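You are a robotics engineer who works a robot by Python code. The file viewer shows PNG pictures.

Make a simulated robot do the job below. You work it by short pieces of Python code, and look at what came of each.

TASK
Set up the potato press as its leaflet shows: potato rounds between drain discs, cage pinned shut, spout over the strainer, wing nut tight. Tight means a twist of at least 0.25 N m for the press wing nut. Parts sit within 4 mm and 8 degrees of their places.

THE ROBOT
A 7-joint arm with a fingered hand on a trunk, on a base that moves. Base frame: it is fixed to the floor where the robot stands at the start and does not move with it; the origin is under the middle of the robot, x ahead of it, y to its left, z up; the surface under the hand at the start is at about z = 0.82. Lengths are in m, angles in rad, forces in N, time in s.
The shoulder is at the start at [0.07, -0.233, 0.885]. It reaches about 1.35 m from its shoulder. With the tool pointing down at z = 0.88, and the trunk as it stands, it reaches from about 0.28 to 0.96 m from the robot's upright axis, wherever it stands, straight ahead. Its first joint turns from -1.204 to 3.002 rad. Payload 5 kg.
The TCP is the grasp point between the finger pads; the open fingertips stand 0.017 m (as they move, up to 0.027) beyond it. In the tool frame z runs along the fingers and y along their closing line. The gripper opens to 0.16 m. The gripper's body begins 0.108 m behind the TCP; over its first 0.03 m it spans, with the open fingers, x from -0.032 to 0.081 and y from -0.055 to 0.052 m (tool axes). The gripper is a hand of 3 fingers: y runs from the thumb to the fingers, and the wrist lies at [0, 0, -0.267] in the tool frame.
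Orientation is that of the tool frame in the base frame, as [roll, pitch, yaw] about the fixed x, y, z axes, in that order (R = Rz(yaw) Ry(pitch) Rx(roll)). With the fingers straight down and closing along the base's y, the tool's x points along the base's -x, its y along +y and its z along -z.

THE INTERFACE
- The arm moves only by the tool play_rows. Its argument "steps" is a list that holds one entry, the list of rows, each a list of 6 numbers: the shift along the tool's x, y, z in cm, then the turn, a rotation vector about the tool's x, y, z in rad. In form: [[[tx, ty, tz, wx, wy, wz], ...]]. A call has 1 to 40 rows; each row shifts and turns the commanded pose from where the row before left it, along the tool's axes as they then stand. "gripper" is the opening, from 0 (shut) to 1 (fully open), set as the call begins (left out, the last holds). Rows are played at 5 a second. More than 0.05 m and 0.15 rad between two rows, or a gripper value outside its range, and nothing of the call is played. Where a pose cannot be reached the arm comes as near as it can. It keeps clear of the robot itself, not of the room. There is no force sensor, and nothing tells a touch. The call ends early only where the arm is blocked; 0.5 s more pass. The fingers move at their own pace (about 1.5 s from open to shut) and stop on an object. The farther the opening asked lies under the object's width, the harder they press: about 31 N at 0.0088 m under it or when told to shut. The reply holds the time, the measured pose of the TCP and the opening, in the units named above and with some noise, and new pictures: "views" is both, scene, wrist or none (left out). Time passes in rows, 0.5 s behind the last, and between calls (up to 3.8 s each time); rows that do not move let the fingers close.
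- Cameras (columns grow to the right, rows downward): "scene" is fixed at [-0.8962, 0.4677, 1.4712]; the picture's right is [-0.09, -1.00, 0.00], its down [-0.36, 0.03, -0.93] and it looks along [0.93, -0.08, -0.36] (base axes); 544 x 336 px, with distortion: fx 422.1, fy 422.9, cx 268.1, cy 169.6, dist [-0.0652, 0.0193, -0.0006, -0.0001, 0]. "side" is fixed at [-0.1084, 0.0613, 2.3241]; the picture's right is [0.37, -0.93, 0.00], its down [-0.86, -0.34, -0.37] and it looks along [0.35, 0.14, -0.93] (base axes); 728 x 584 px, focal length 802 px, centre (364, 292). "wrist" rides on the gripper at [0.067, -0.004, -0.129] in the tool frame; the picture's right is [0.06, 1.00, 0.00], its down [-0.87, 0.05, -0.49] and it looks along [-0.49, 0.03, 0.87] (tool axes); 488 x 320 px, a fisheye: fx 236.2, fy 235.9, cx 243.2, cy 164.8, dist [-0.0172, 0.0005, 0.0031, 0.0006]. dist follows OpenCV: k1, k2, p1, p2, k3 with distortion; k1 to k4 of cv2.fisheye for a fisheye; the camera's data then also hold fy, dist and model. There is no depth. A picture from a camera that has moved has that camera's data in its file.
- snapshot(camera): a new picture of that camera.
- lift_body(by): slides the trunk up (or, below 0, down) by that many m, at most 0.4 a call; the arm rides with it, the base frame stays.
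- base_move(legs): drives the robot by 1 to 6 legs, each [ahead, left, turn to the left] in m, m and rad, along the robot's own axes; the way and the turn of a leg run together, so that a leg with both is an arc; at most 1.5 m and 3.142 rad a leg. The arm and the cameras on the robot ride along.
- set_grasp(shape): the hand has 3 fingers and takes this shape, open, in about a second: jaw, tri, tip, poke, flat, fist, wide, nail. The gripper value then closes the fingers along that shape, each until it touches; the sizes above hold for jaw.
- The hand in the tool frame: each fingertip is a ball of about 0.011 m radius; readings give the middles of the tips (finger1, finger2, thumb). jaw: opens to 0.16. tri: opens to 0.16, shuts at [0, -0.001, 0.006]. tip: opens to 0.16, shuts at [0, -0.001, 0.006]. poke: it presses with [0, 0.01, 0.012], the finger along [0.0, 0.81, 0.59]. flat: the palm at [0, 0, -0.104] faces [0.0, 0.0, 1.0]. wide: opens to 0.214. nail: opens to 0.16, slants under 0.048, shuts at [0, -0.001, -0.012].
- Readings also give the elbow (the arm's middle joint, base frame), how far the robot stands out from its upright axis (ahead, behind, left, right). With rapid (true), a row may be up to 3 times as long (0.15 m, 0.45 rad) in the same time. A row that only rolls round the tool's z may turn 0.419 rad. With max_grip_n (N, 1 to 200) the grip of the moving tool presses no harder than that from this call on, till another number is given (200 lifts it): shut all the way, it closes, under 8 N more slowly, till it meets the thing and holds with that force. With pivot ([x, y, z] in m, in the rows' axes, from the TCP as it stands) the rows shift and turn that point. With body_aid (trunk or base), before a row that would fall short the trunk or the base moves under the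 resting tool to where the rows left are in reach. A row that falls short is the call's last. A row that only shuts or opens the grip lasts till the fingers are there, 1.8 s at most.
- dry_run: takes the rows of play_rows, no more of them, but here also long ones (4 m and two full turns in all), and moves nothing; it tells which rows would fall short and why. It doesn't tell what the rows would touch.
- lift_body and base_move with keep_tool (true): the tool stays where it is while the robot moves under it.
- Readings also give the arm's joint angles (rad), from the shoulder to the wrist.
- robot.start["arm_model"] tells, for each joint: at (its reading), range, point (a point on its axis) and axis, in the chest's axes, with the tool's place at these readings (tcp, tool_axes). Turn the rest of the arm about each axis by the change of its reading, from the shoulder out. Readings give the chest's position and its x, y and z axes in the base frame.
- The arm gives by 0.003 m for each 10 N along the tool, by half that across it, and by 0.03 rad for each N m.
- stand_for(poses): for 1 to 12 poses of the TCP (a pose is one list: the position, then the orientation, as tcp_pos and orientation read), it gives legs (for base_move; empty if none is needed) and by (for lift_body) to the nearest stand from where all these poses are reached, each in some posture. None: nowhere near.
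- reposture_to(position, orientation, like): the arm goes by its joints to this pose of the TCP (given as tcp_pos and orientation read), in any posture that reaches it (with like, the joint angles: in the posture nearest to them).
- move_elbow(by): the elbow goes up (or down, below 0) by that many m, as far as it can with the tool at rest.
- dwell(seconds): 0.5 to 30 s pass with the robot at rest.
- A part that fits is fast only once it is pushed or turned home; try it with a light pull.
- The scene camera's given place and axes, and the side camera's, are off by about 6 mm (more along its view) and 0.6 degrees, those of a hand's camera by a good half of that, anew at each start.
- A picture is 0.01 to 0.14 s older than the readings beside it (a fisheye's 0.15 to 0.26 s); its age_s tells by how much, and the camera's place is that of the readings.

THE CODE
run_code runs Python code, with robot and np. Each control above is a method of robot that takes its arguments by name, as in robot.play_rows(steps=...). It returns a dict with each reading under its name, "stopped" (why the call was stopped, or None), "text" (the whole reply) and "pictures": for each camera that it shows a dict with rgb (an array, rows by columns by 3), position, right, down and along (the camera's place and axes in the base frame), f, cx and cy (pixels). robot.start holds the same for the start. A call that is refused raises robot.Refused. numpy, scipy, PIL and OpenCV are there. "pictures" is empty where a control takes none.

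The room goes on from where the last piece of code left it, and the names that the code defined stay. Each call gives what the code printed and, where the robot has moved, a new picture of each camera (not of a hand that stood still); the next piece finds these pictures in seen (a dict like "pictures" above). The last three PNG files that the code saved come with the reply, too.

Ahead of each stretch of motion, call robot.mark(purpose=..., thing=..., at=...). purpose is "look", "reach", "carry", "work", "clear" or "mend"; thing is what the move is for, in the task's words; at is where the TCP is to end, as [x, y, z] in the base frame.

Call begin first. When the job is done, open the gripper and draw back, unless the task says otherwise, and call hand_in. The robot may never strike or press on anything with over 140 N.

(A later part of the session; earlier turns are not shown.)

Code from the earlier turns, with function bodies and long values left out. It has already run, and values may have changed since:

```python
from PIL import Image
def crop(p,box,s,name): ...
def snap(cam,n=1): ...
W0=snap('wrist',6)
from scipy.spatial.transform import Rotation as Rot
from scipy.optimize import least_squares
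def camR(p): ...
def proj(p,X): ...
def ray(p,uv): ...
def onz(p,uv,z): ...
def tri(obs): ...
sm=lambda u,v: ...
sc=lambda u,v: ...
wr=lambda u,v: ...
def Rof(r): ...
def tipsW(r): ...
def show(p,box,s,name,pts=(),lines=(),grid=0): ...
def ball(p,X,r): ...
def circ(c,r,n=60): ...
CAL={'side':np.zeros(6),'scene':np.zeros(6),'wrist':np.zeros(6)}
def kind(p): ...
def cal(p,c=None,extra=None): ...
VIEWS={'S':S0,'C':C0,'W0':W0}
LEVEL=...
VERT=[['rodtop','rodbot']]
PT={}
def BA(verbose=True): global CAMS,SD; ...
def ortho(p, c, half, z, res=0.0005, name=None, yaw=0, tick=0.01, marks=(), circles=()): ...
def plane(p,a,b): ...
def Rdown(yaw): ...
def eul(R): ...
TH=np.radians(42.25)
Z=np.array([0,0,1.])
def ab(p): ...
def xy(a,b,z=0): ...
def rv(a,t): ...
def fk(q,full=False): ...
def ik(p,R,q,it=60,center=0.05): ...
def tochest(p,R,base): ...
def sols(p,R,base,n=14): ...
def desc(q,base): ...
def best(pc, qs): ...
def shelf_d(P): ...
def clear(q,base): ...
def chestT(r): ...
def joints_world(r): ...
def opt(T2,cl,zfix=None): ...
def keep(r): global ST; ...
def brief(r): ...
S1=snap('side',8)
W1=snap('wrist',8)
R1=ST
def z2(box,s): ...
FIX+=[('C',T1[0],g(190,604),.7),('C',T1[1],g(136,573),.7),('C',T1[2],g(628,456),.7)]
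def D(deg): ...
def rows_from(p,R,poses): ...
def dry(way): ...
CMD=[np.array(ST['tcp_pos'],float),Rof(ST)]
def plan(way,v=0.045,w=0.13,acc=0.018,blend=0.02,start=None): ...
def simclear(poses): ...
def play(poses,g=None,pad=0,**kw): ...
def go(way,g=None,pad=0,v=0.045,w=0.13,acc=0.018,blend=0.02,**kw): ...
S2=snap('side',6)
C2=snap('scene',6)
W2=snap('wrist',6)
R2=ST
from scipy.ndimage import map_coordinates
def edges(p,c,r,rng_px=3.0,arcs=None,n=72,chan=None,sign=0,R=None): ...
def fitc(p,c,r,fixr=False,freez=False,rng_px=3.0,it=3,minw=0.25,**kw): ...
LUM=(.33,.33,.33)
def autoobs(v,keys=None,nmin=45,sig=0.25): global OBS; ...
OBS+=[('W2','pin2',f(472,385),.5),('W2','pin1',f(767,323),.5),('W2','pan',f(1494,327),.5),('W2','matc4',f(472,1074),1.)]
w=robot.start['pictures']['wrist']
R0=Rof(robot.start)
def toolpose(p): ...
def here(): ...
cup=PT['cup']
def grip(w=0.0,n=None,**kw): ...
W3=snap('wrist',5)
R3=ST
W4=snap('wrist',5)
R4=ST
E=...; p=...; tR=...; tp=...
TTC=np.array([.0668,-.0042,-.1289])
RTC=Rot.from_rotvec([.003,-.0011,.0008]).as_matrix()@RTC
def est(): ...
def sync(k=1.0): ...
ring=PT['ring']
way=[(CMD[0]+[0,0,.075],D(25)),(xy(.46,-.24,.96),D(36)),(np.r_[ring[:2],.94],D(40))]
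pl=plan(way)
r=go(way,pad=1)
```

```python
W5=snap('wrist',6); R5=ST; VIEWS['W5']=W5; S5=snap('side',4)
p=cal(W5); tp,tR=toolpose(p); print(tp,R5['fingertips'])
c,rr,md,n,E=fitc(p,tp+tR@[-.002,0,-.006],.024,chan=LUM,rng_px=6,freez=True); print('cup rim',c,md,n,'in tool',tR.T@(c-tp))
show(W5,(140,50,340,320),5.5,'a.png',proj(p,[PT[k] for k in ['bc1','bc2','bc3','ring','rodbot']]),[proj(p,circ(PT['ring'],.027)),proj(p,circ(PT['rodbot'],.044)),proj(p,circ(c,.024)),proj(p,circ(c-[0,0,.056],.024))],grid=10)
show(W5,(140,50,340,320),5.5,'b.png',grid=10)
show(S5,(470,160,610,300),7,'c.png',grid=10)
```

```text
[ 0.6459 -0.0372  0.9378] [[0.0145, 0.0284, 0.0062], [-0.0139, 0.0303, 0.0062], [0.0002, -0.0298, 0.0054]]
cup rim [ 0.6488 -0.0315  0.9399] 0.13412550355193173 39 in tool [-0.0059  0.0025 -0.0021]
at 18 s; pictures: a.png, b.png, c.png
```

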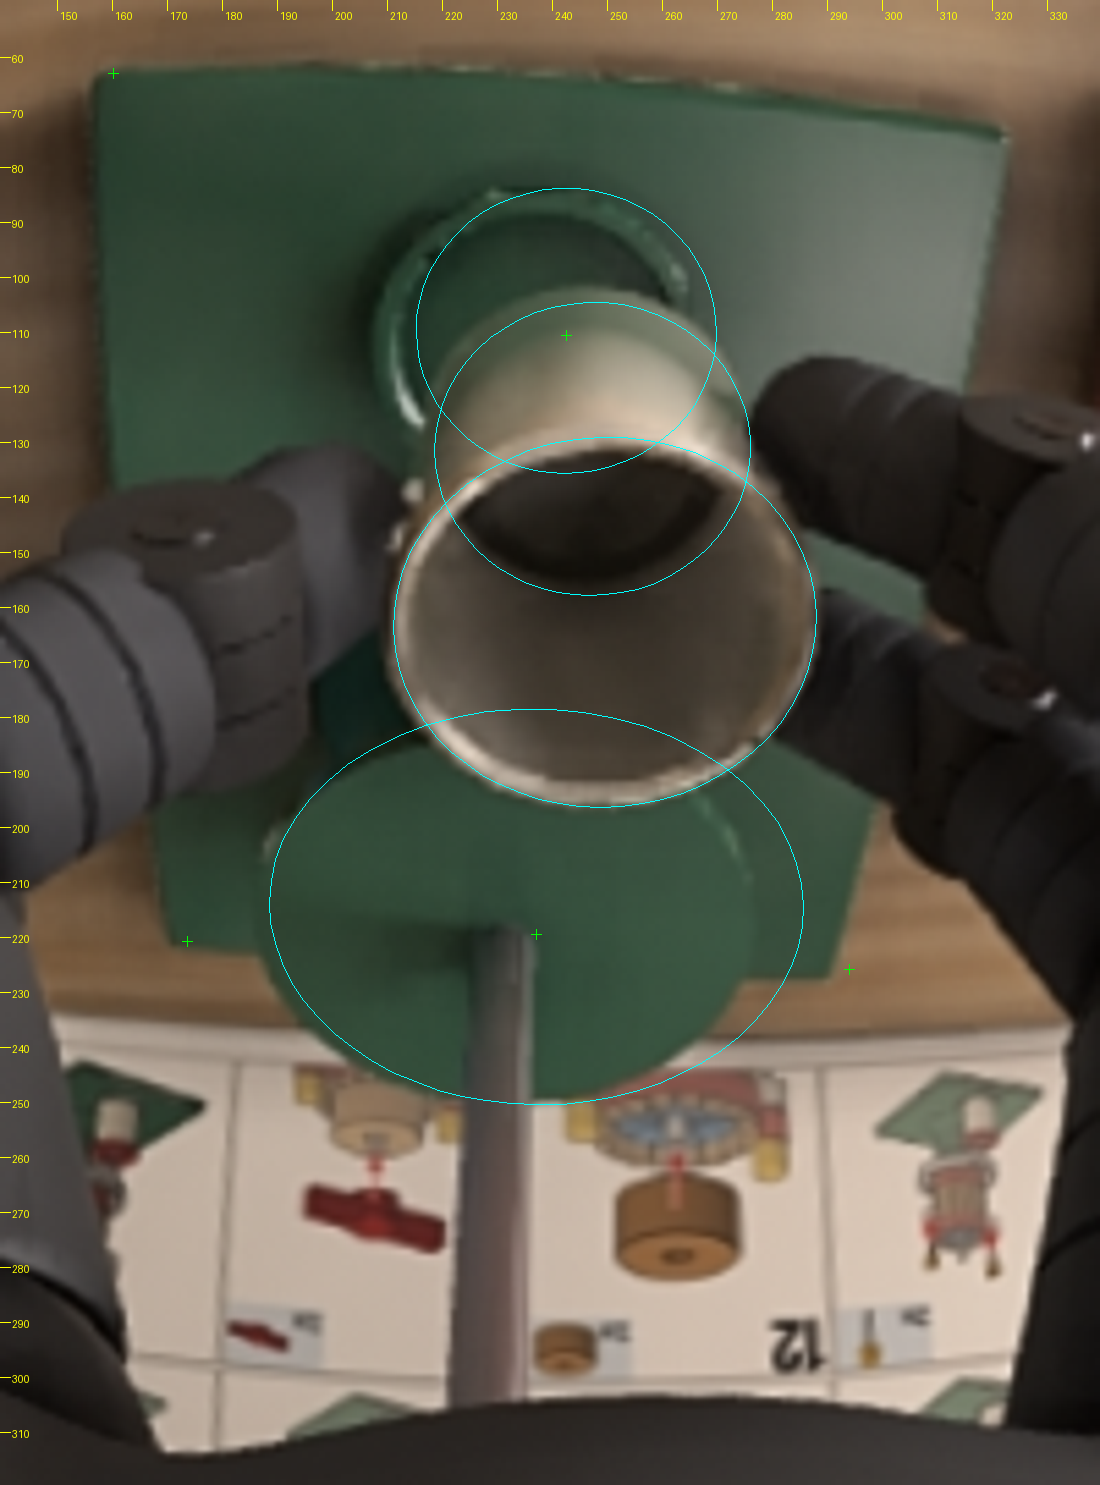

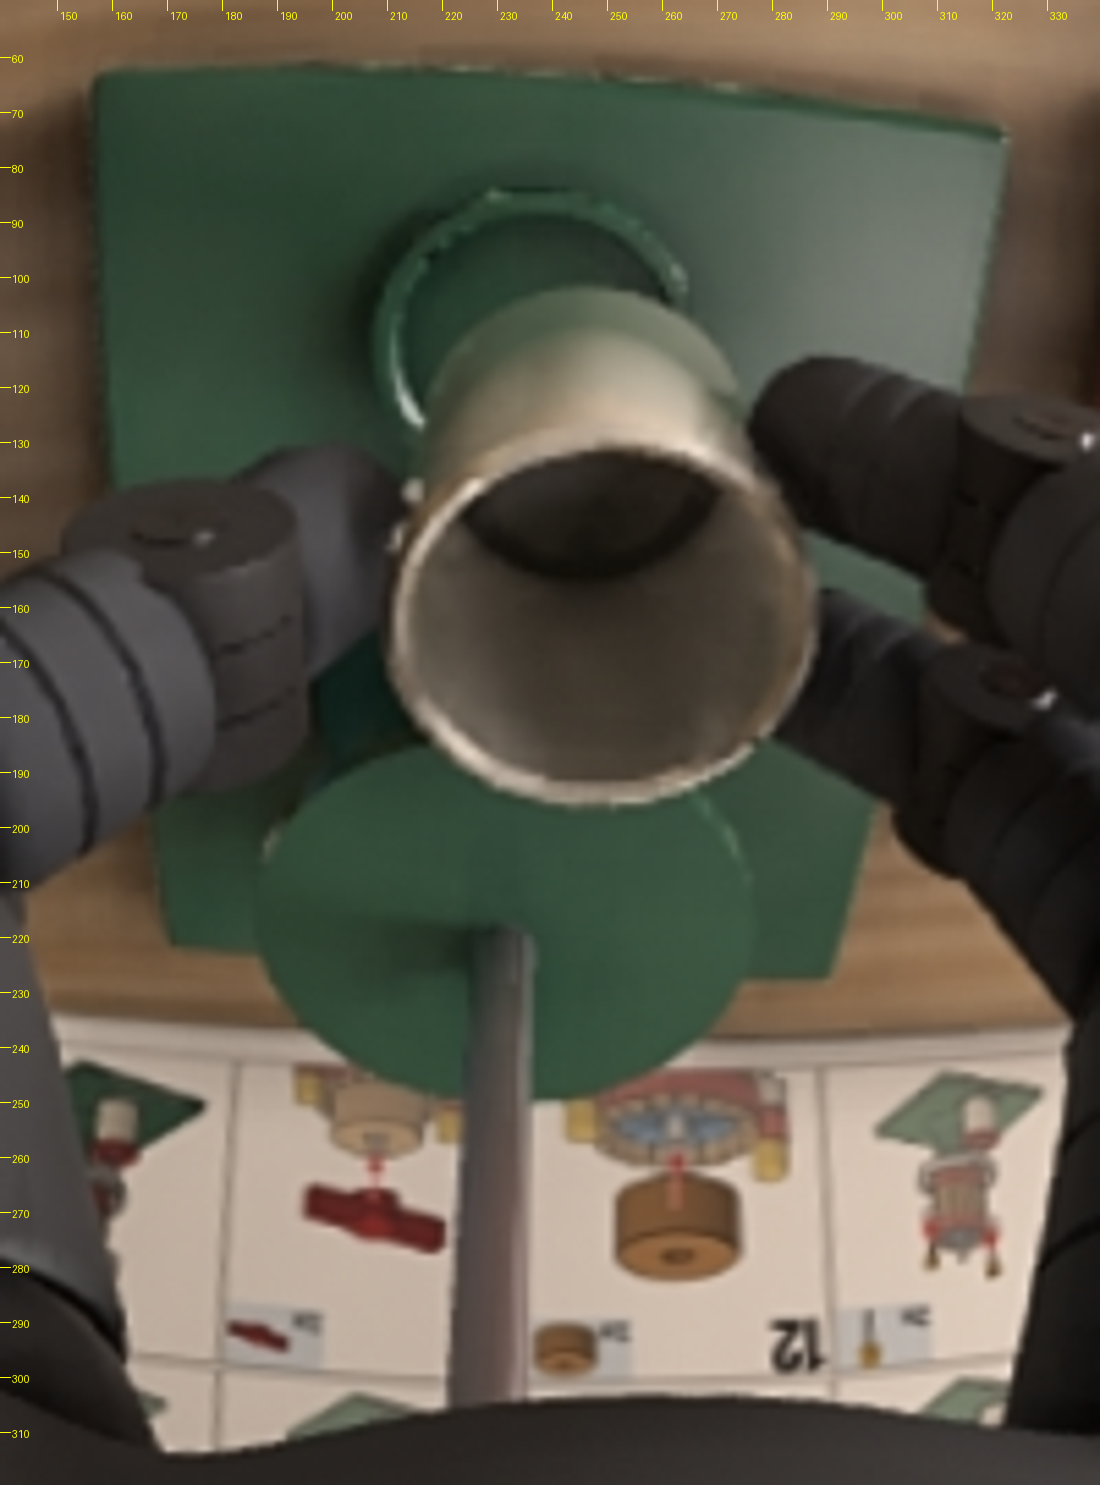

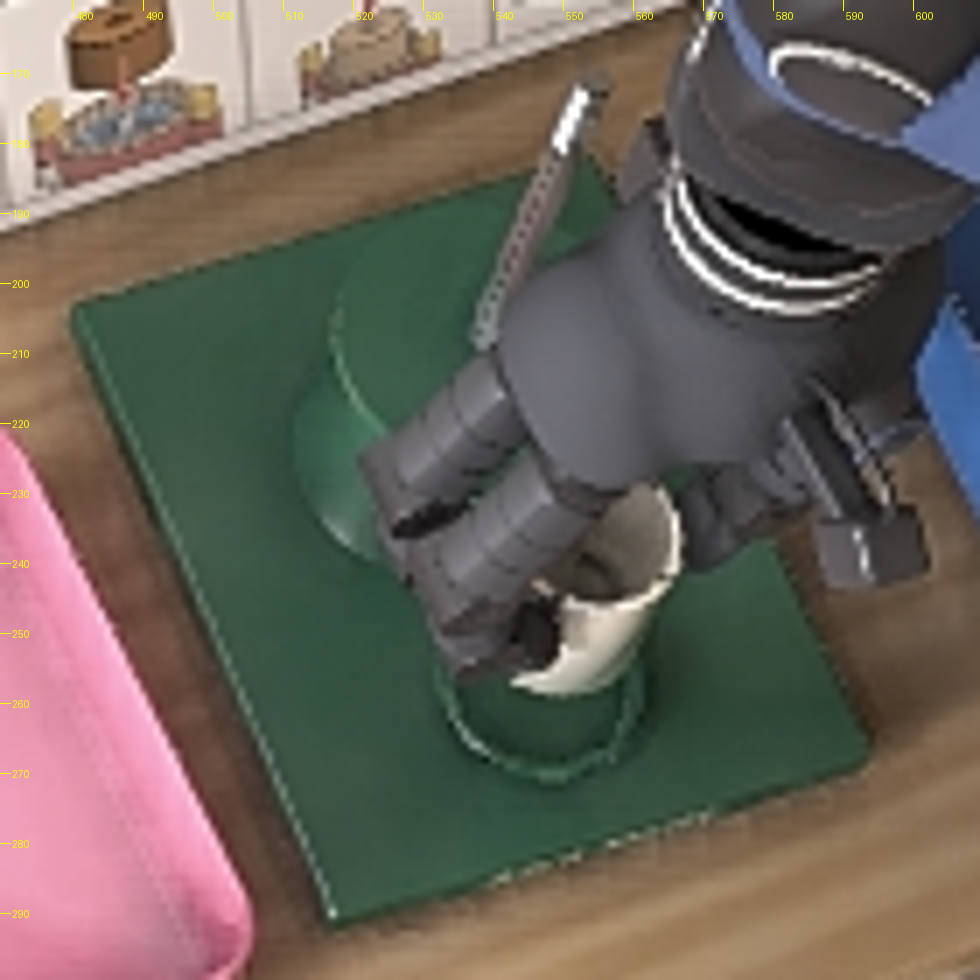

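```python
import inspect
def BA(verbose=True):
    names=sorted({o[1] for o in OBS}); wv=sorted({o[0] for o in OBS+FIX if o[0][0]=='W'})
    for n in names:
        if n not in PT:
            ob=[(cal(VIEWS[v]),uv) for v,k,uv,s in OBS if k==n]
            PT[n]=tri(ob)[0] if len(ob)>1 else onz(ob[0][0],ob[0][1],0.83)
    ix={n:i for i,n in enumerate(names)}; o0=18+6*len(wv)
    x0=np.r_[CAL['side'],CAL['scene'],CAL['wrist'],np.zeros(6*len(wv)),np.concatenate([PT[n] for n in names])]
    byv={}
    for v,k,uv,s in OBS: byv.setdefault(v,[]).append((ix[k],uv,s,k))
    byv={v:(np.array([a[0] for a in L]),np.array([a[1] for a in L]),np.array([a[2] for a in L]),[a[3] for a in L]) for v,L in byv.items()}
    def un(x):
        c={'side':x[:6],'scene':x[6:12],'wrist':x[12:18]}; ex={v:x[18+6*i:24+6*i] for i,v in enumerate(wv)}
        cams={v:cal(VIEWS[v],c[kind(VIEWS[v])],ex.get(v)) for v in set(byv)|{f[0] for f in FIX}}
        return c,ex,cams,x[o0:].reshape(-1,3)
    def f(x):
        c,ex,cams,X=un(x); r=[]
        for v,(I,UV,S,_) in byv.items(): r.append(((proj(cams[v],X[I])-UV)/S[:,None]).ravel())
        for v,Xf,uv,s in FIX: r.append((proj(cams[v],Xf)[0]-uv)/s)
        r+= [c['side']/np.array([.005,.005,.009,.01,.01,.01]),c['scene']/np.array([.005,.005,.009,.01,.01,.01]),c['wrist']/np.array([.003,.003,.004,.006,.006,.006])]
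        for v in wv:
            r.append(ex[v]/np.array([.0008,.0008,.0008,.0025,.0025,.0025]))
        for L in LEVEL:
            L=[n for n in L if n in ix]
            if len(L)>1: z=X[[ix[n] for n in L],2]; r.append((z-z.mean())/.0002)
        for L in VERT:
            L=[n for n in L if n in ix]
            if len(L)>1: z=X[[ix[n] for n in L],:2]; r.append(((z-z.mean(0))/.0002).ravel())
        r.append((X.ravel()-x0[o0:])/.2)
        return np.concatenate(r)
    s=least_squares(f,x0,loss='soft_l1',f_scale=1.5,x_scale=0.003)
    c,ex,cams,X=un(s.x)
    for k in c: CAL[k]=c[k].copy()
    for n in names: PT[n]=X[ix[n]].copy()
    global CAMS,SD; CAMS=cams
    cov=np.linalg.inv(s.jac.T@s.jac); sd=np.sqrt(np.diag(cov)); SD={n:sd[o0:].reshape(-1,3)[ix[n]] for n in names}
    if verbose:
        for i,k in enumerate(CAL): print(k,CAL[k],'sd',sd[6*i:6*i+6])
        for v,(I,UV,S,K) in byv.items():
            e=proj(cams[v],X[I])-UV; print(v,'rms',np.sqrt((e**2).mean()).round(2),[(k,np.round(a,1).tolist()) for k,a,s_ in zip(K,e,S) if np.abs(a).max()>2.5*s_], (1000*ex[v]).round(1) if v in ex else '')
f=z2((140,50),5.5); g=z2((470,160),7)
OBS=[o for o in OBS if not(o[0]=='C' and o[1] in('ring','bc1'))]
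OBS+=[('W5','bc1',f(95,76),.7),('W5','bc4',f(1008,137),.7),('W5','bc2',f(830,977),.7),('W5','bc3',f(171,945),.7),('S','bc4',g(332,913),.5)]
LEVEL[-1].append('bc4')
p=cal(W5); c,rr,md,n,E=fitc(p,onz(p,f(507,940),PT['rodbot'][2]),.0405,rng_px=3,arcs=[(-50,140)]); print('ped W5',c,rr,md,n); OBS.append(('W5','rodbot',proj(p,c)[0],.3))
a=show(W5,(170,170,300,270),6,None,E)
p=cal(S1); c,rr,md,n,E=fitc(p,PT['rodbot'],.0405,rng_px=2); print('ped S',c,rr,md,n); OBS=[o for o in OBS if not(o[0]=='S' and o[1]=='rodbot')]+[('S','rodbot',proj(p,c)[0],.3)]
b=show(S1,(500,180,580,280),6,None,E)
im=Image.new('RGB',(1300,600)); im.paste(a,(0,0)); im.paste(b,(790,0)); im.save('a.png')
# ring: bright ridge
def ridge(p,c,r,arcs,rng=2.5):
    img=p['f32'][...,1]; out=[]
    for t in np.concatenate([np.radians(np.arange(a,b,5)) for a,b in arcs]):
        s=np.linspace(-rng,rng,41)*np.linalg.norm(c-p['position'])/p['f']; Q=proj(p,c+np.outer(r+s,[np.cos(t),np.sin(t),0]))
        v=map_coordinates(img,[Q[:,1],Q[:,0]],order=3); out.append(Q[v.argmax()])
    E=np.array(out); X=onz(p,E,c[2]); s=least_squares(lambda x:(np.hypot(X[:,0]-x[0],X[:,1]-x[1])-x[2])*1000,[c[0],c[1],r],loss='cauchy',f_scale=.4,x_scale=.001)
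    return np.r_[s.x[:2],c[2]],s.x[2],E
p=cal(W5); c,rr,E=ridge(p,onz(p,(237.5,111.5),PT['ring'][2]),.026,[(150,340)]); print('ring W5',c,rr); OBS.append(('W5','ring',proj(p,c)[0],.5))
show(W5,(190,70,290,150),10,'b.png',E)
p=cal(S1); c,rr,E=ridge(p,PT['ring'],.027,[(0,360)]); print('ring S',c,rr); OBS=[o for o in OBS if not(o[0]=='S' and o[1]=='ring')]+[('S','ring',proj(p,c)[0],.3)]
autoobs('W3',['b1','str','b2'])
f3=z2((150,60),6); OBS+=[('W3','pin2',f3(556,184),.5),('W3','pin1',f3(1049,92),.5)]
BA()
for n in ['ring','rodbot','rodtop','bc1','bc2','bc3','bc4','str','cup','b1','matc1']: print(n,PT[n],ab(PT[n]),SD[n])
```

```text
ped W5 [0.7138 0.0096 0.9096] 0.04155242956932689 0.1526693015526772 26
ped S [0.7098 0.012  0.9096] 0.042074462169390016 0.20821824649265872 30
ring W5 [ 0.6509 -0.0396  0.8419] 0.02757455548351358
ring S [ 0.6467 -0.0383  0.8419] 0.027447265068596044
W3 ['b1', 'str', 'b2']
side [-0.0016  0.      0.0021 -0.0017  0.0024 -0.0041] sd [0.0036 0.0038 0.0028 0.0025 0.0023 0.0018]
scene [ 0.0081  0.0057 -0.0057 -0.0185  0.0038  0.003 ] sd [0.003  0.003  0.0039 0.0024 0.0024 0.0024]
wrist [-0.0022  0.0007 -0.0001 -0.0004  0.0051  0.0012] sd [0.0009 0.0009 0.0013 0.0025 0.0023 0.0023]
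C rms 0.26 [] 
W0 rms 0.29 [] [-0.   0.5  0.1 -1.2 -0.4  0.2]
S rms 0.2 [] 
W1 rms 0.27 [] [ 0.3 -0.2 -0.2 -0.1  1.9 -1.9]
W2 rms 0.24 [] [-0.8  0.8  1.3 -1.4  0.1  0.5]
W5 rms 0.2 [] [ 0.4 -0.3  0.1  0.5  1.4 -1.2]
W3 rms 0.23 [] [-0.1 -0.8 -1.4  2.5 -2.3  2.9]
ring [ 0.6498 -0.0394  0.8413] [ 0.4545 -0.4661] [0.0016 0.0013 0.0029]
rodbot [0.7137 0.0109 0.9077] [ 0.5357 -0.4718] [0.0015 0.0012 0.0018]
rodtop [0.7137 0.0109 1.0461] [ 0.5356 -0.4718] [0.0015 0.0012 0.0022]
bc1 [ 0.6675 -0.136   0.8335] [ 0.4027 -0.5495] [0.0016 0.0015 0.0021]
bc2 [0.7196 0.1251 0.8335] [ 0.6168 -0.3912] [0.0018 0.0015 0.0021]
bc3 [ 0.8272 -0.0037  0.8335] [ 0.6098 -0.559 ] [0.0023 0.0016 0.0021]
bc4 [ 0.5614 -0.0062  0.8335] [ 0.4114 -0.382 ] [0.0014 0.0013 0.0021]
str [0.3629 0.4943 0.8512] [0.601  0.1218] [0.0012 0.001  0.0014]
cup [0.461  0.4281 0.8862] [0.629  0.0069] [0.0012 0.001  0.0019]
b1 [0.5026 0.4868 0.8388] [0.6994 0.0224] [0.0013 0.001  0.0015]
matc1 [0.3067 0.2409 0.8283] [ 0.389  -0.0279] [0.0013 0.001  0.0017]
at 18 s; pictures: a.png, b.png
```

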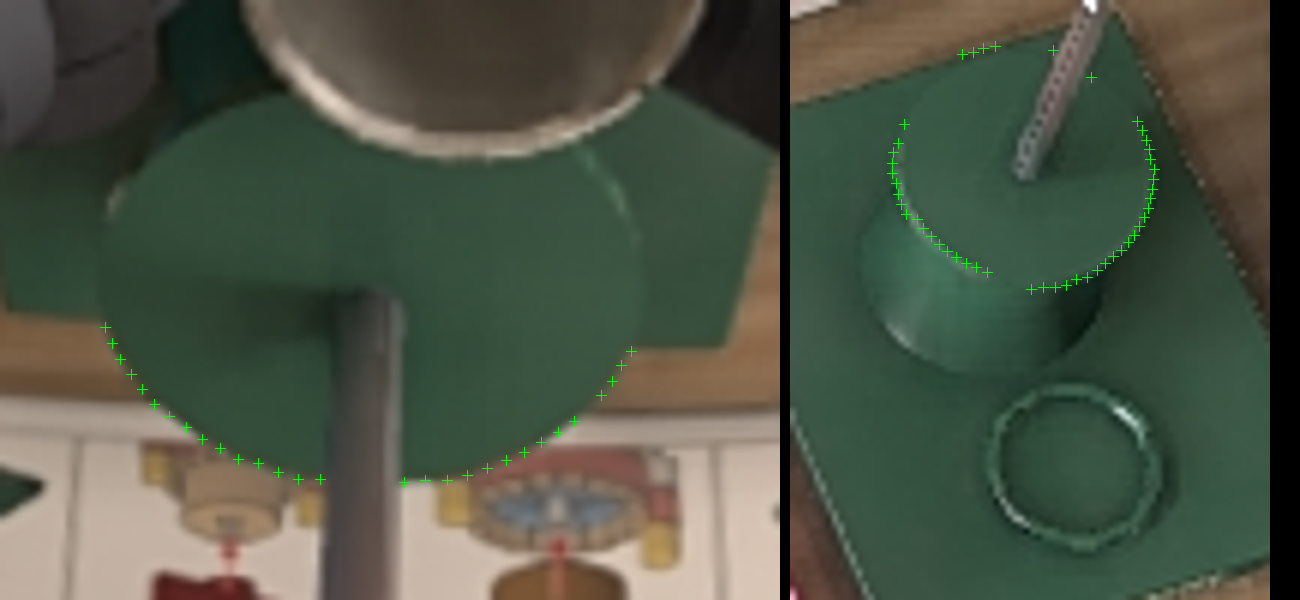

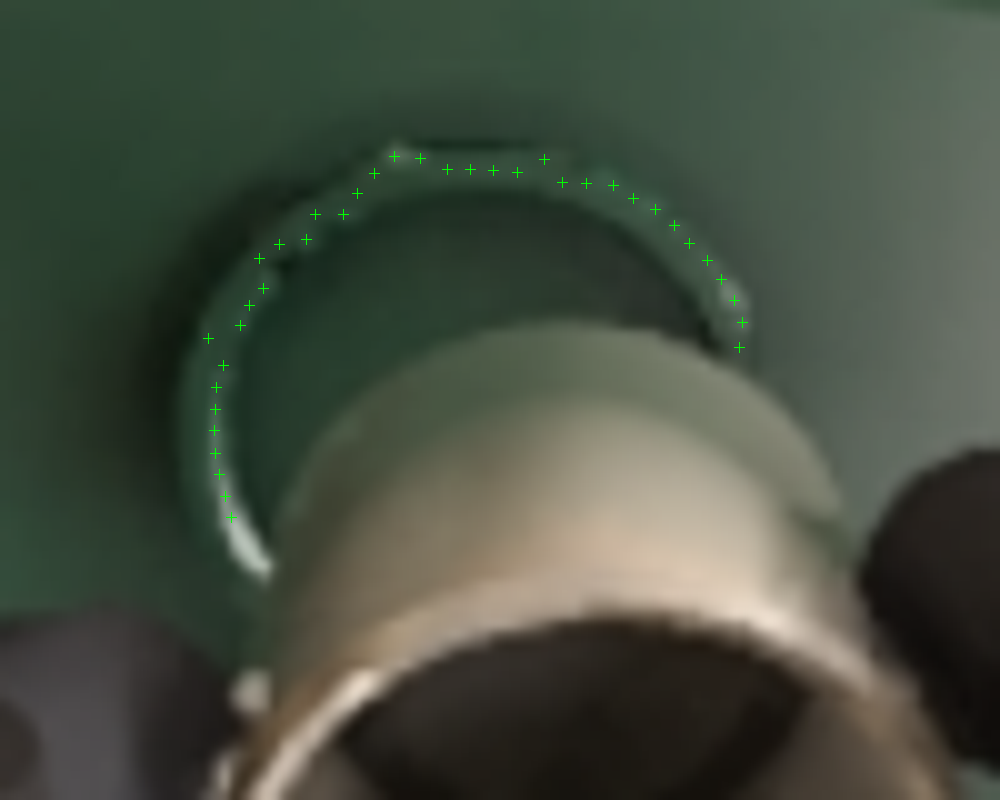

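```python
p=CAMS['W5']
def tool_true(p):
    # tool pose belonging to a bundle-adjusted wrist view
    Rn=camR(p)@Rot.from_rotvec(CAL['wrist'][3:]).as_matrix().T; pos=p['position']-Rn@CAL['wrist'][:3]; R=Rn@RTC.T
    return pos-R@TTC,R
tp,tR=tool_true(p); print(tp,tR[:2,2],CMD[0])
p4=cal(W4); t4,R4_=toolpose(p4); 
cb,rr,md,n,Eb=fitc(p,tp+tR@[-.002,0.001,.051],.024,fixr=True,arcs=[(160,290)],rng_px=4); print('bottom',cb,md,n,tR.T@(cb-tp))
cb2,rr,md,n,Eb2=fitc(p4,t4+R4_@[-.002,0.001,.051],.024,fixr=True,arcs=[(130,280)],rng_px=4); print('bottom at grasp',R4_.T@(cb2-t4),md,n)
ct,rr,md,n,Et=fitc(p,tp+tR@[-.002,0.0015,-.006],.024,fixr=True,arcs=[(-80,150)],rng_px=3,chan=LUM); print('rim',ct,md,n,tR.T@(ct-tp))
ci,rr,md,n,Ei=fitc(p,PT['ring']-[0,0,.001],.0255,arcs=[(140,310)],rng_px=2,chan=LUM,sign=1); print('ring inner',ci,rr,md,n)
show(W5,(190,70,300,210),8,'a.png',np.r_[Eb,Et,Ei],[proj(p,circ(cb,.024)),proj(p,circ(ct,.024)),proj(p,circ(ci,rr))])
```

```text
[ 0.6453 -0.037   0.9375] [-0.0059  0.0032] [ 0.6463 -0.039   0.94  ]
bottom [ 0.6464 -0.0343  0.8865] 0.1174414668981838 27 [-0.0028  0.001   0.051 ]
bottom at grasp [-0.0027  0.0005  0.051 ] 0.21606881310252504 16
rim [ 0.6459 -0.0338  0.9435] 0.2313733963220012 31 [-0.0026  0.0021 -0.006 ]
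ring inner [ 0.6509 -0.04    0.8403] 0.025489078912059086 0.13327660502307503 31
at 18 s; pictures: a.png
```

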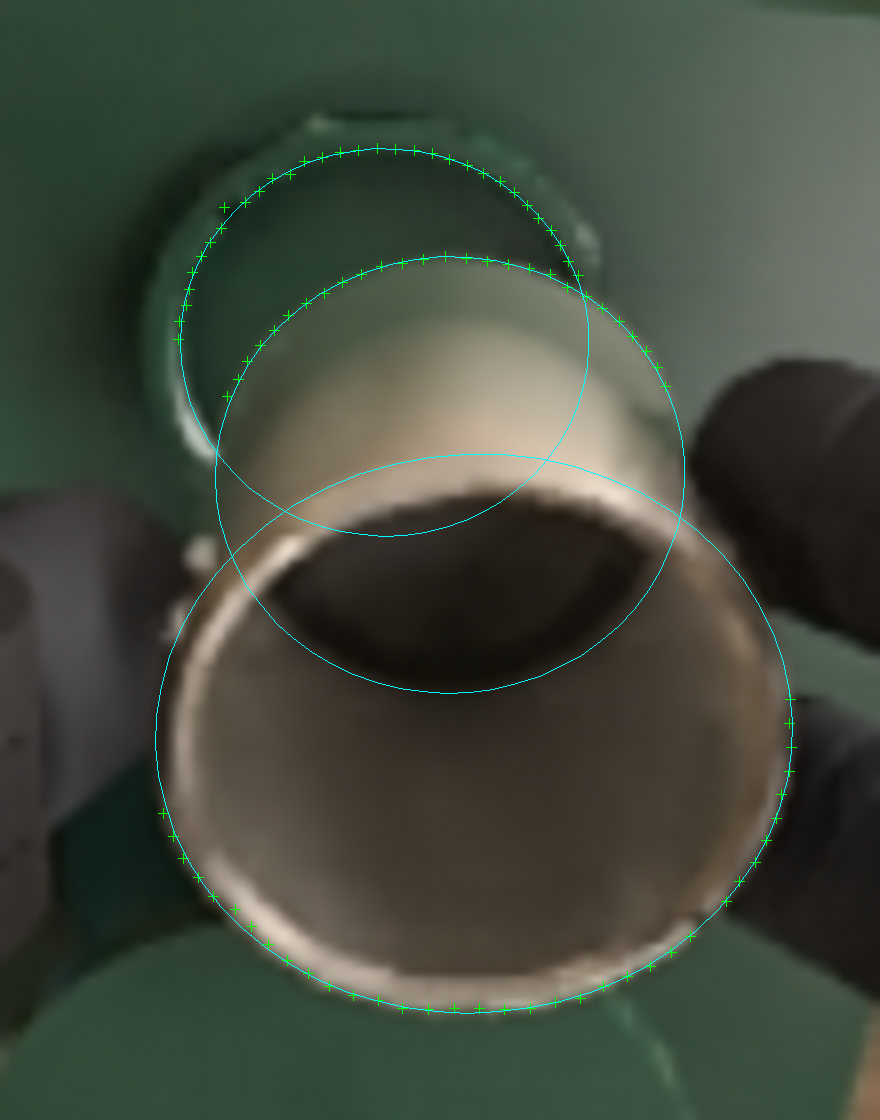

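```python
def rel(d,dyaw=0,**kw):
    return go([(CMD[0]+np.array(d,float),rv(Z,np.radians(dyaw))@CMD[1])],**kw)
r=rel([.0041,-.0055,-.040],v=0.02,acc=0.008,pad=1)
W6=snap('wrist',5); VIEWS['W6']=W6; p=cal(W6); tp,tR=toolpose(p); print(tp)
cb,rr,md,n,Eb=fitc(p,tp+tR@[-.0028,0.001,.051],.024,fixr=True,arcs=[(160,290)],rng_px=3); print('bottom',cb,md,n,tR.T@(cb-tp))
show(W6,(180,70,320,220),8,'a.png',[],[proj(p,circ(cb,.024)),proj(p,circ(np.r_[cb[:2],.8403],.0255))],grid=10)
show(W6,(180,70,320,220),8,'b.png',grid=10)
```

```text
t 18.8 tcp [0.6502, -0.0431, 0.8985] ab [ 0.4523 -0.4691] yaw 39.91 lean [-0.0038  0.0015] w 0.0386 stopped None q [2.358, 1.189, -2.321, 2.128, -1.426, 0.225, 0.78] shelf 0.169
   rows 5 err mm (a,b,z) [ 0.8  1.1 -1.5] rot mrad [ 3.7  1.9 -1.5]
[ 0.6514 -0.0442  0.8978]
bottom [ 0.6524 -0.0415  0.8468] 0.19057380770274993 27 [-0.0027  0.0011  0.051 ]
at 19 s; pictures: scene, wrist, side, a.png, b.png
```

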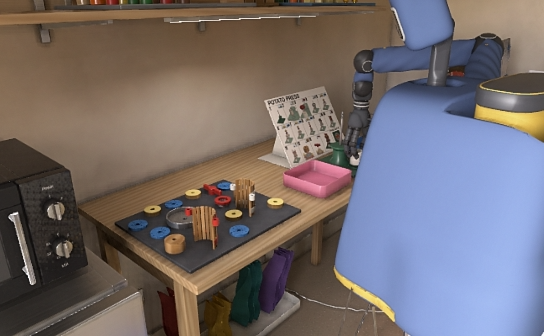

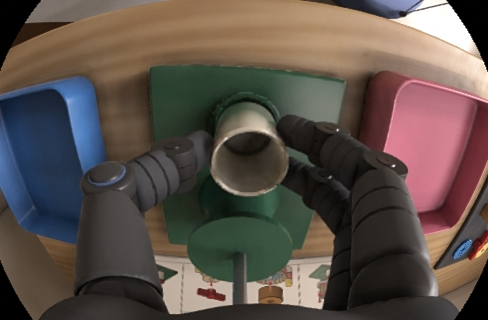

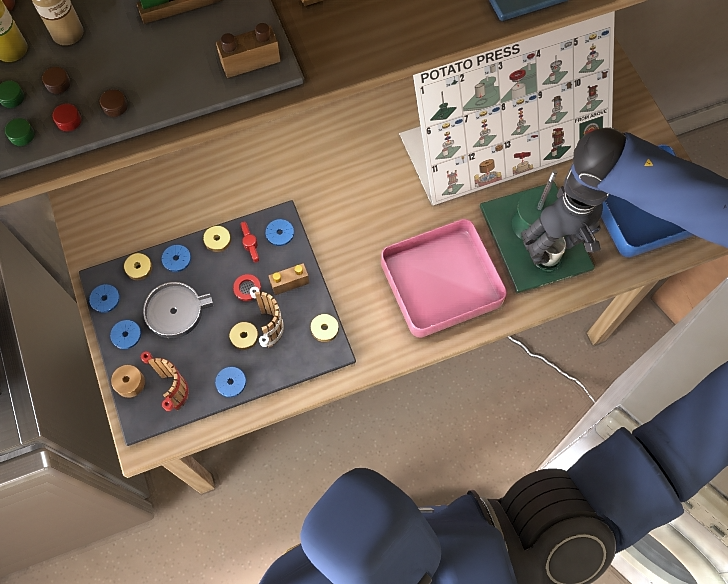

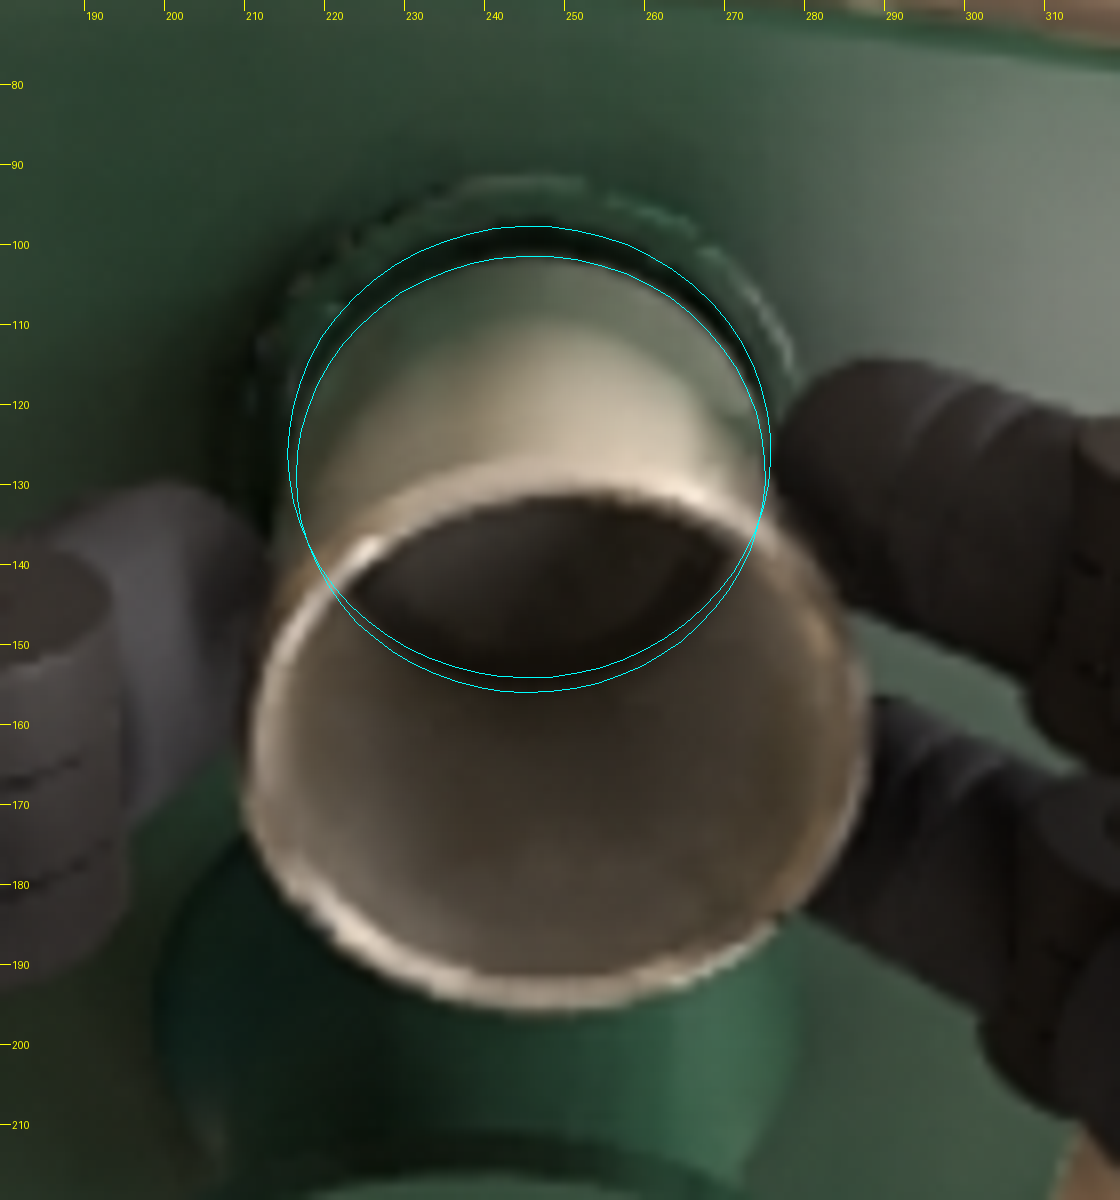

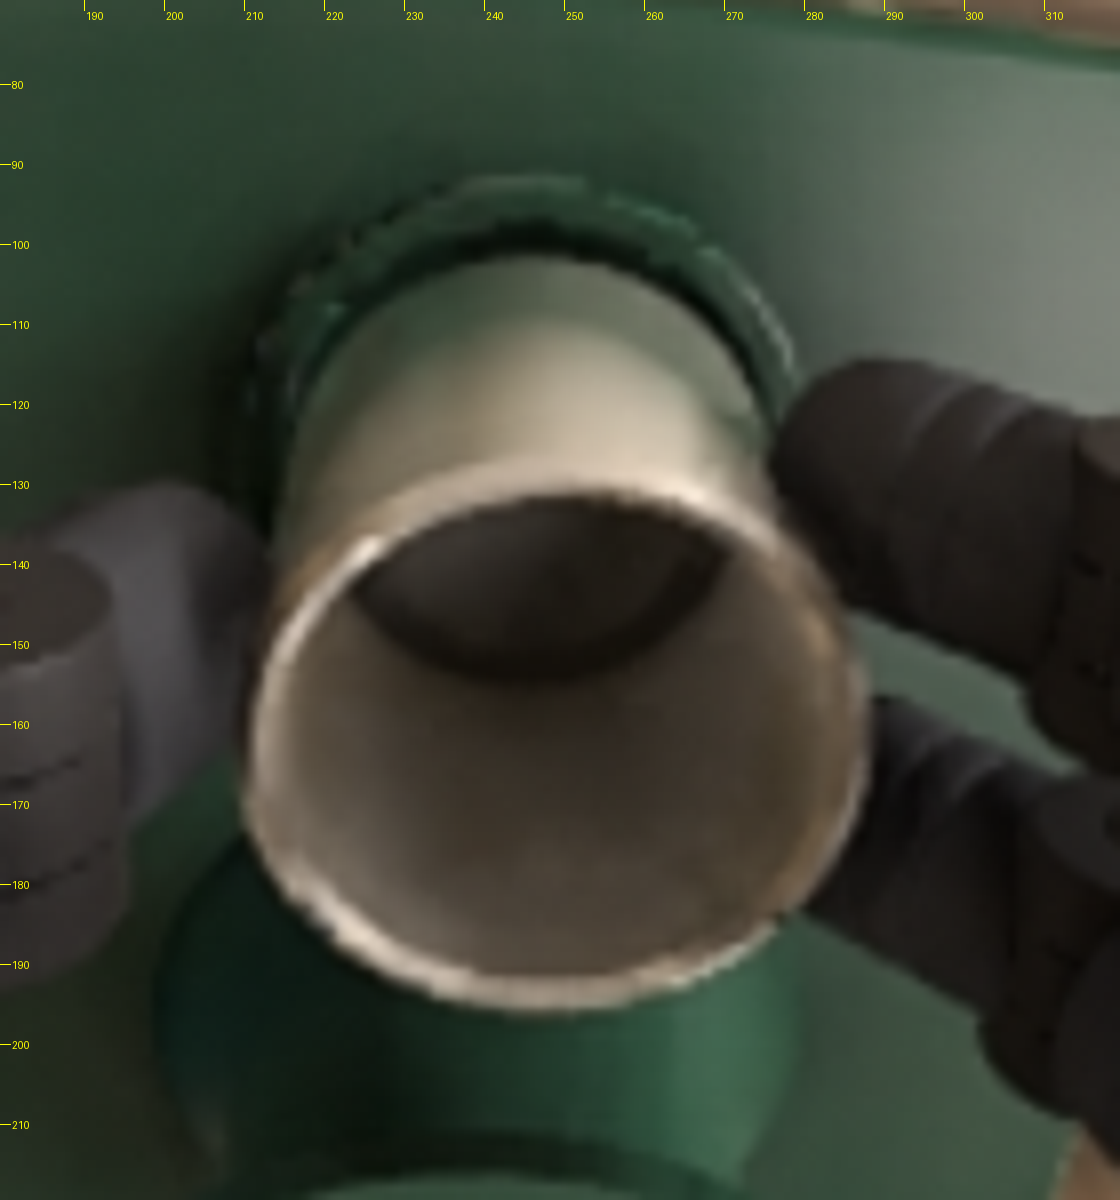

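```python
r=rel([0,0,-.0135],v=0.006,acc=0.004,pad=1)
W7=snap('wrist',5); VIEWS['W7']=W7; p=cal(W7); tp,tR=toolpose(p); print(tp,r['fingertips'])
ct,rr,md,n,Et=fitc(p,tp+tR@[-.0026,0.002,-.006],.024,fixr=True,arcs=[(-80,150)],rng_px=3,chan=LUM); print('rim',ct,md,n,tR.T@(ct-tp))
show(W7,(180,70,320,220),8,'b.png',grid=10)
```

```text
t 19.8 tcp [0.6499, -0.0447, 0.8852] ab [ 0.451  -0.4701] yaw 39.91 lean [-0.0044  0.0036] w 0.0386 stopped None q [2.347, 1.189, -2.344, 2.128, -1.401, 0.206, 0.782] shelf 0.179
   rows 4 err mm (a,b,z) [-0.5  0.2 -1.3] rot mrad [ 5.6  0.8 -1.5]
[ 0.6505 -0.044   0.8837] [[0.0145, 0.0284, 0.0062], [-0.0139, 0.0303, 0.0062], [0.0002, -0.0298, 0.0054]]
rim [ 0.6512 -0.0409  0.8897] 0.22952087274686456 34 [-0.0025  0.0019 -0.006 ]
at 20 s; pictures: scene, wrist, side, b.png
```

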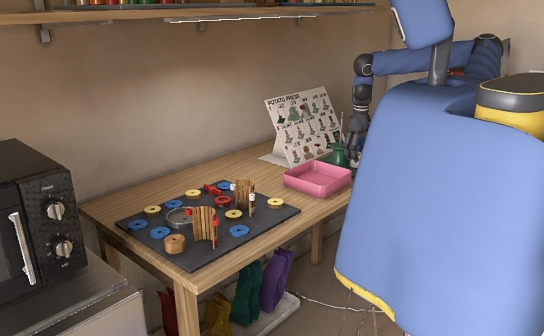

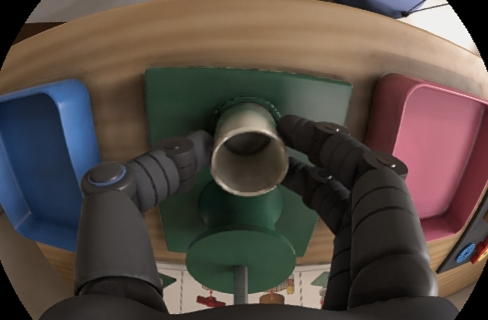

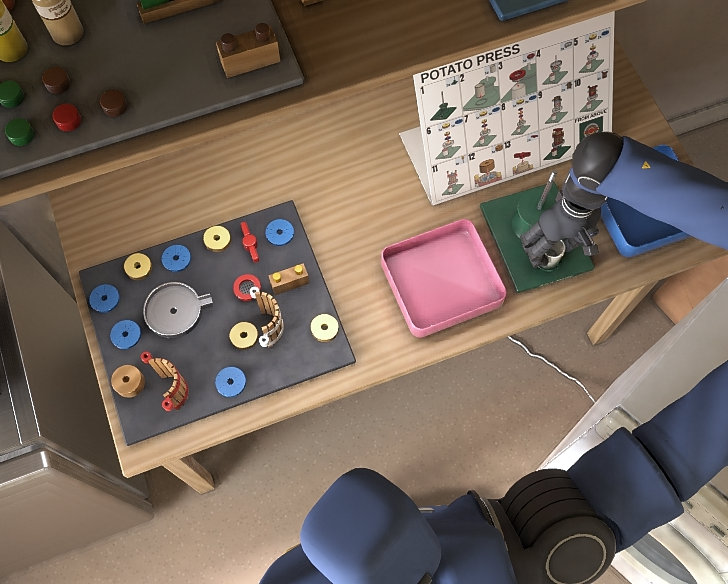

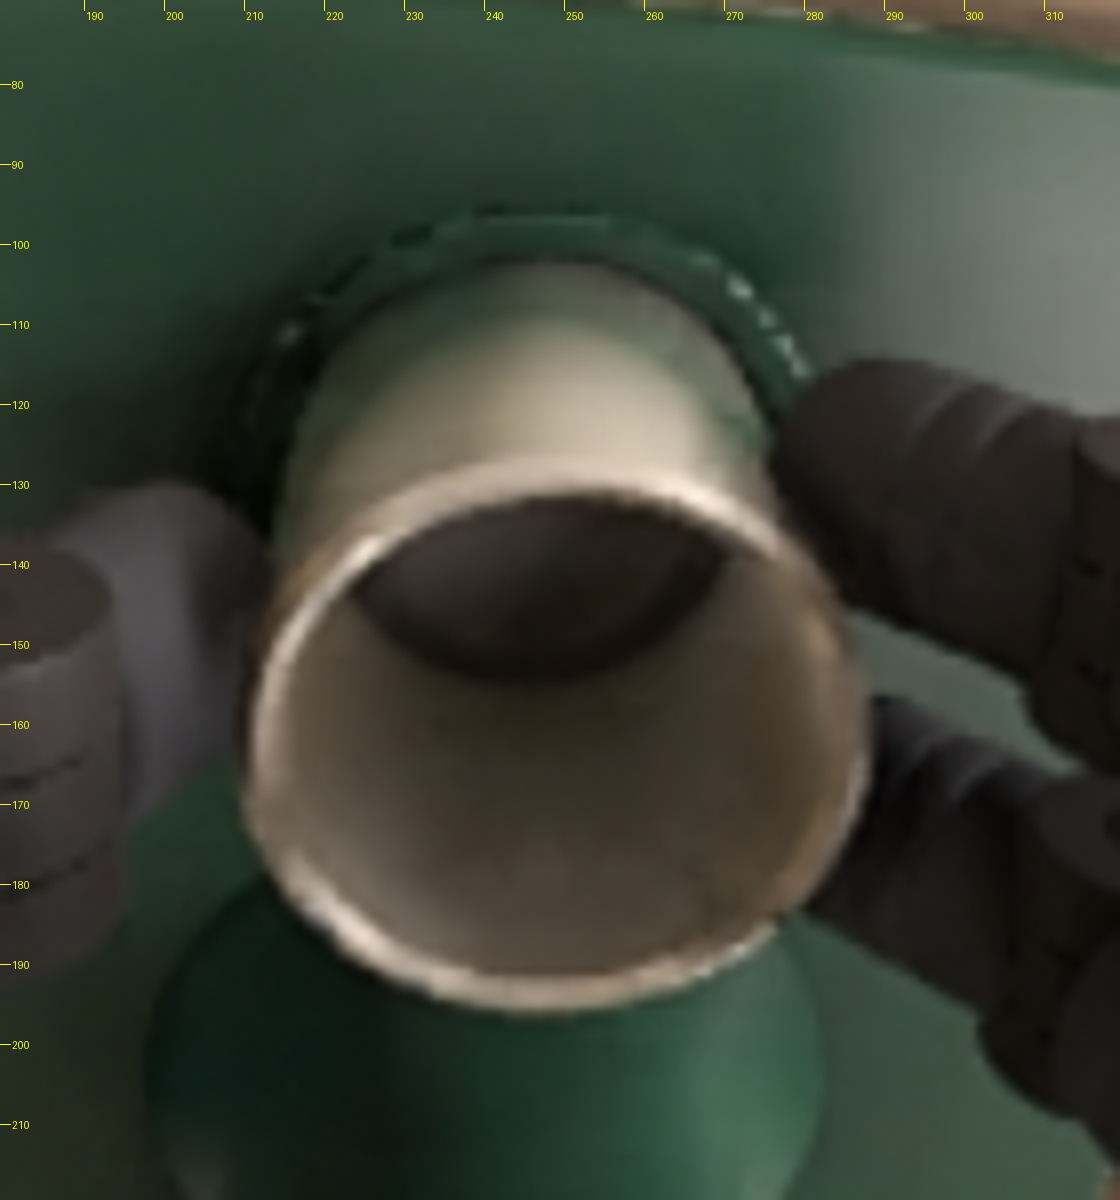

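```python
def tool_ray_plane(p,uv,x):
    p=cal(p); tp,tR=toolpose(p); o=tR.T@(p['position']-tp); d=tR.T@ray(p,uv)[0]; return o+d*(x-o[0])/d[0]
for nm,W_,L in [('.16',W0,[(391,137.5),(412,169),(99,145),(90,177)]),('.07',W2,[(355,131),(402,167),(151,147),(88,178)]),('.039',W5,[(329,127),(384,162),(172,146.5),(105,175)])]:
    print(nm,[(1000*tool_ray_plane(W_,uv,x)).round(0) for uv,x in zip(L,[.0275,.029,.0125,.015])])
Sx=cal(S5)
ortho(Sx,xy(.58,.2)[:2],(.21,.25),0.845,0.0003,'a.png',yaw=TH,tick=0.02)
f=z2((210,200),5)
g=z2((200,130),8); h=z2((150,0),5)
print('wl1',tri([(cal(S2),f(221,456)),(cal(C2),g(261,436)),(CAMS['W2'],h(1116,125))]))
print('wl2',tri([(cal(S2),f(269,700)),(cal(C2),g(416,523))]))
for nm,uv in [('h1',h(366,311)),('h2',h(810,220)),('h3',h(840,380)),('h4',h(411,468))]: print(nm,ab(onz(CAMS['W2'],uv,.875)))
print('holder z',tri([(cal(S2),f(293,377)),(CAMS['W2'],h(840,380))]))
```

```text
.16 [array([ 27.,  84., -19.]), array([ 29.,  68., -59.]), array([ 12., -87., -20.]), array([ 15., -69., -56.])]
.07 [array([ 27.,  59., -16.]), array([ 29.,  63., -58.]), array([ 12., -52., -20.]), array([ 15., -70., -57.])]
.039 [array([ 27.,  43., -14.]), array([ 29.,  55., -55.]), array([ 12., -40., -18.]), array([ 15., -62., -54.])]
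wl1 (array([0.3407, 0.4596, 0.9135]), [array([ 0.1, -0.2]), array([0.1, 0.1]), array([0.7, 0.1])])
wl2 (array([0.2589, 0.4027, 0.9118]), [array([0.2, 0.2]), array([-0.2, -0.1])])
h1 [0.5726 0.0025]
h2 [0.5723 0.0743]
h3 [0.5994 0.0746]
h4 [0.5994 0.0028]
holder z (array([0.3935, 0.4584, 0.8745]), [array([-0., -0.]), array([-0., -0.])])
at 20 s; pictures: a.png
```

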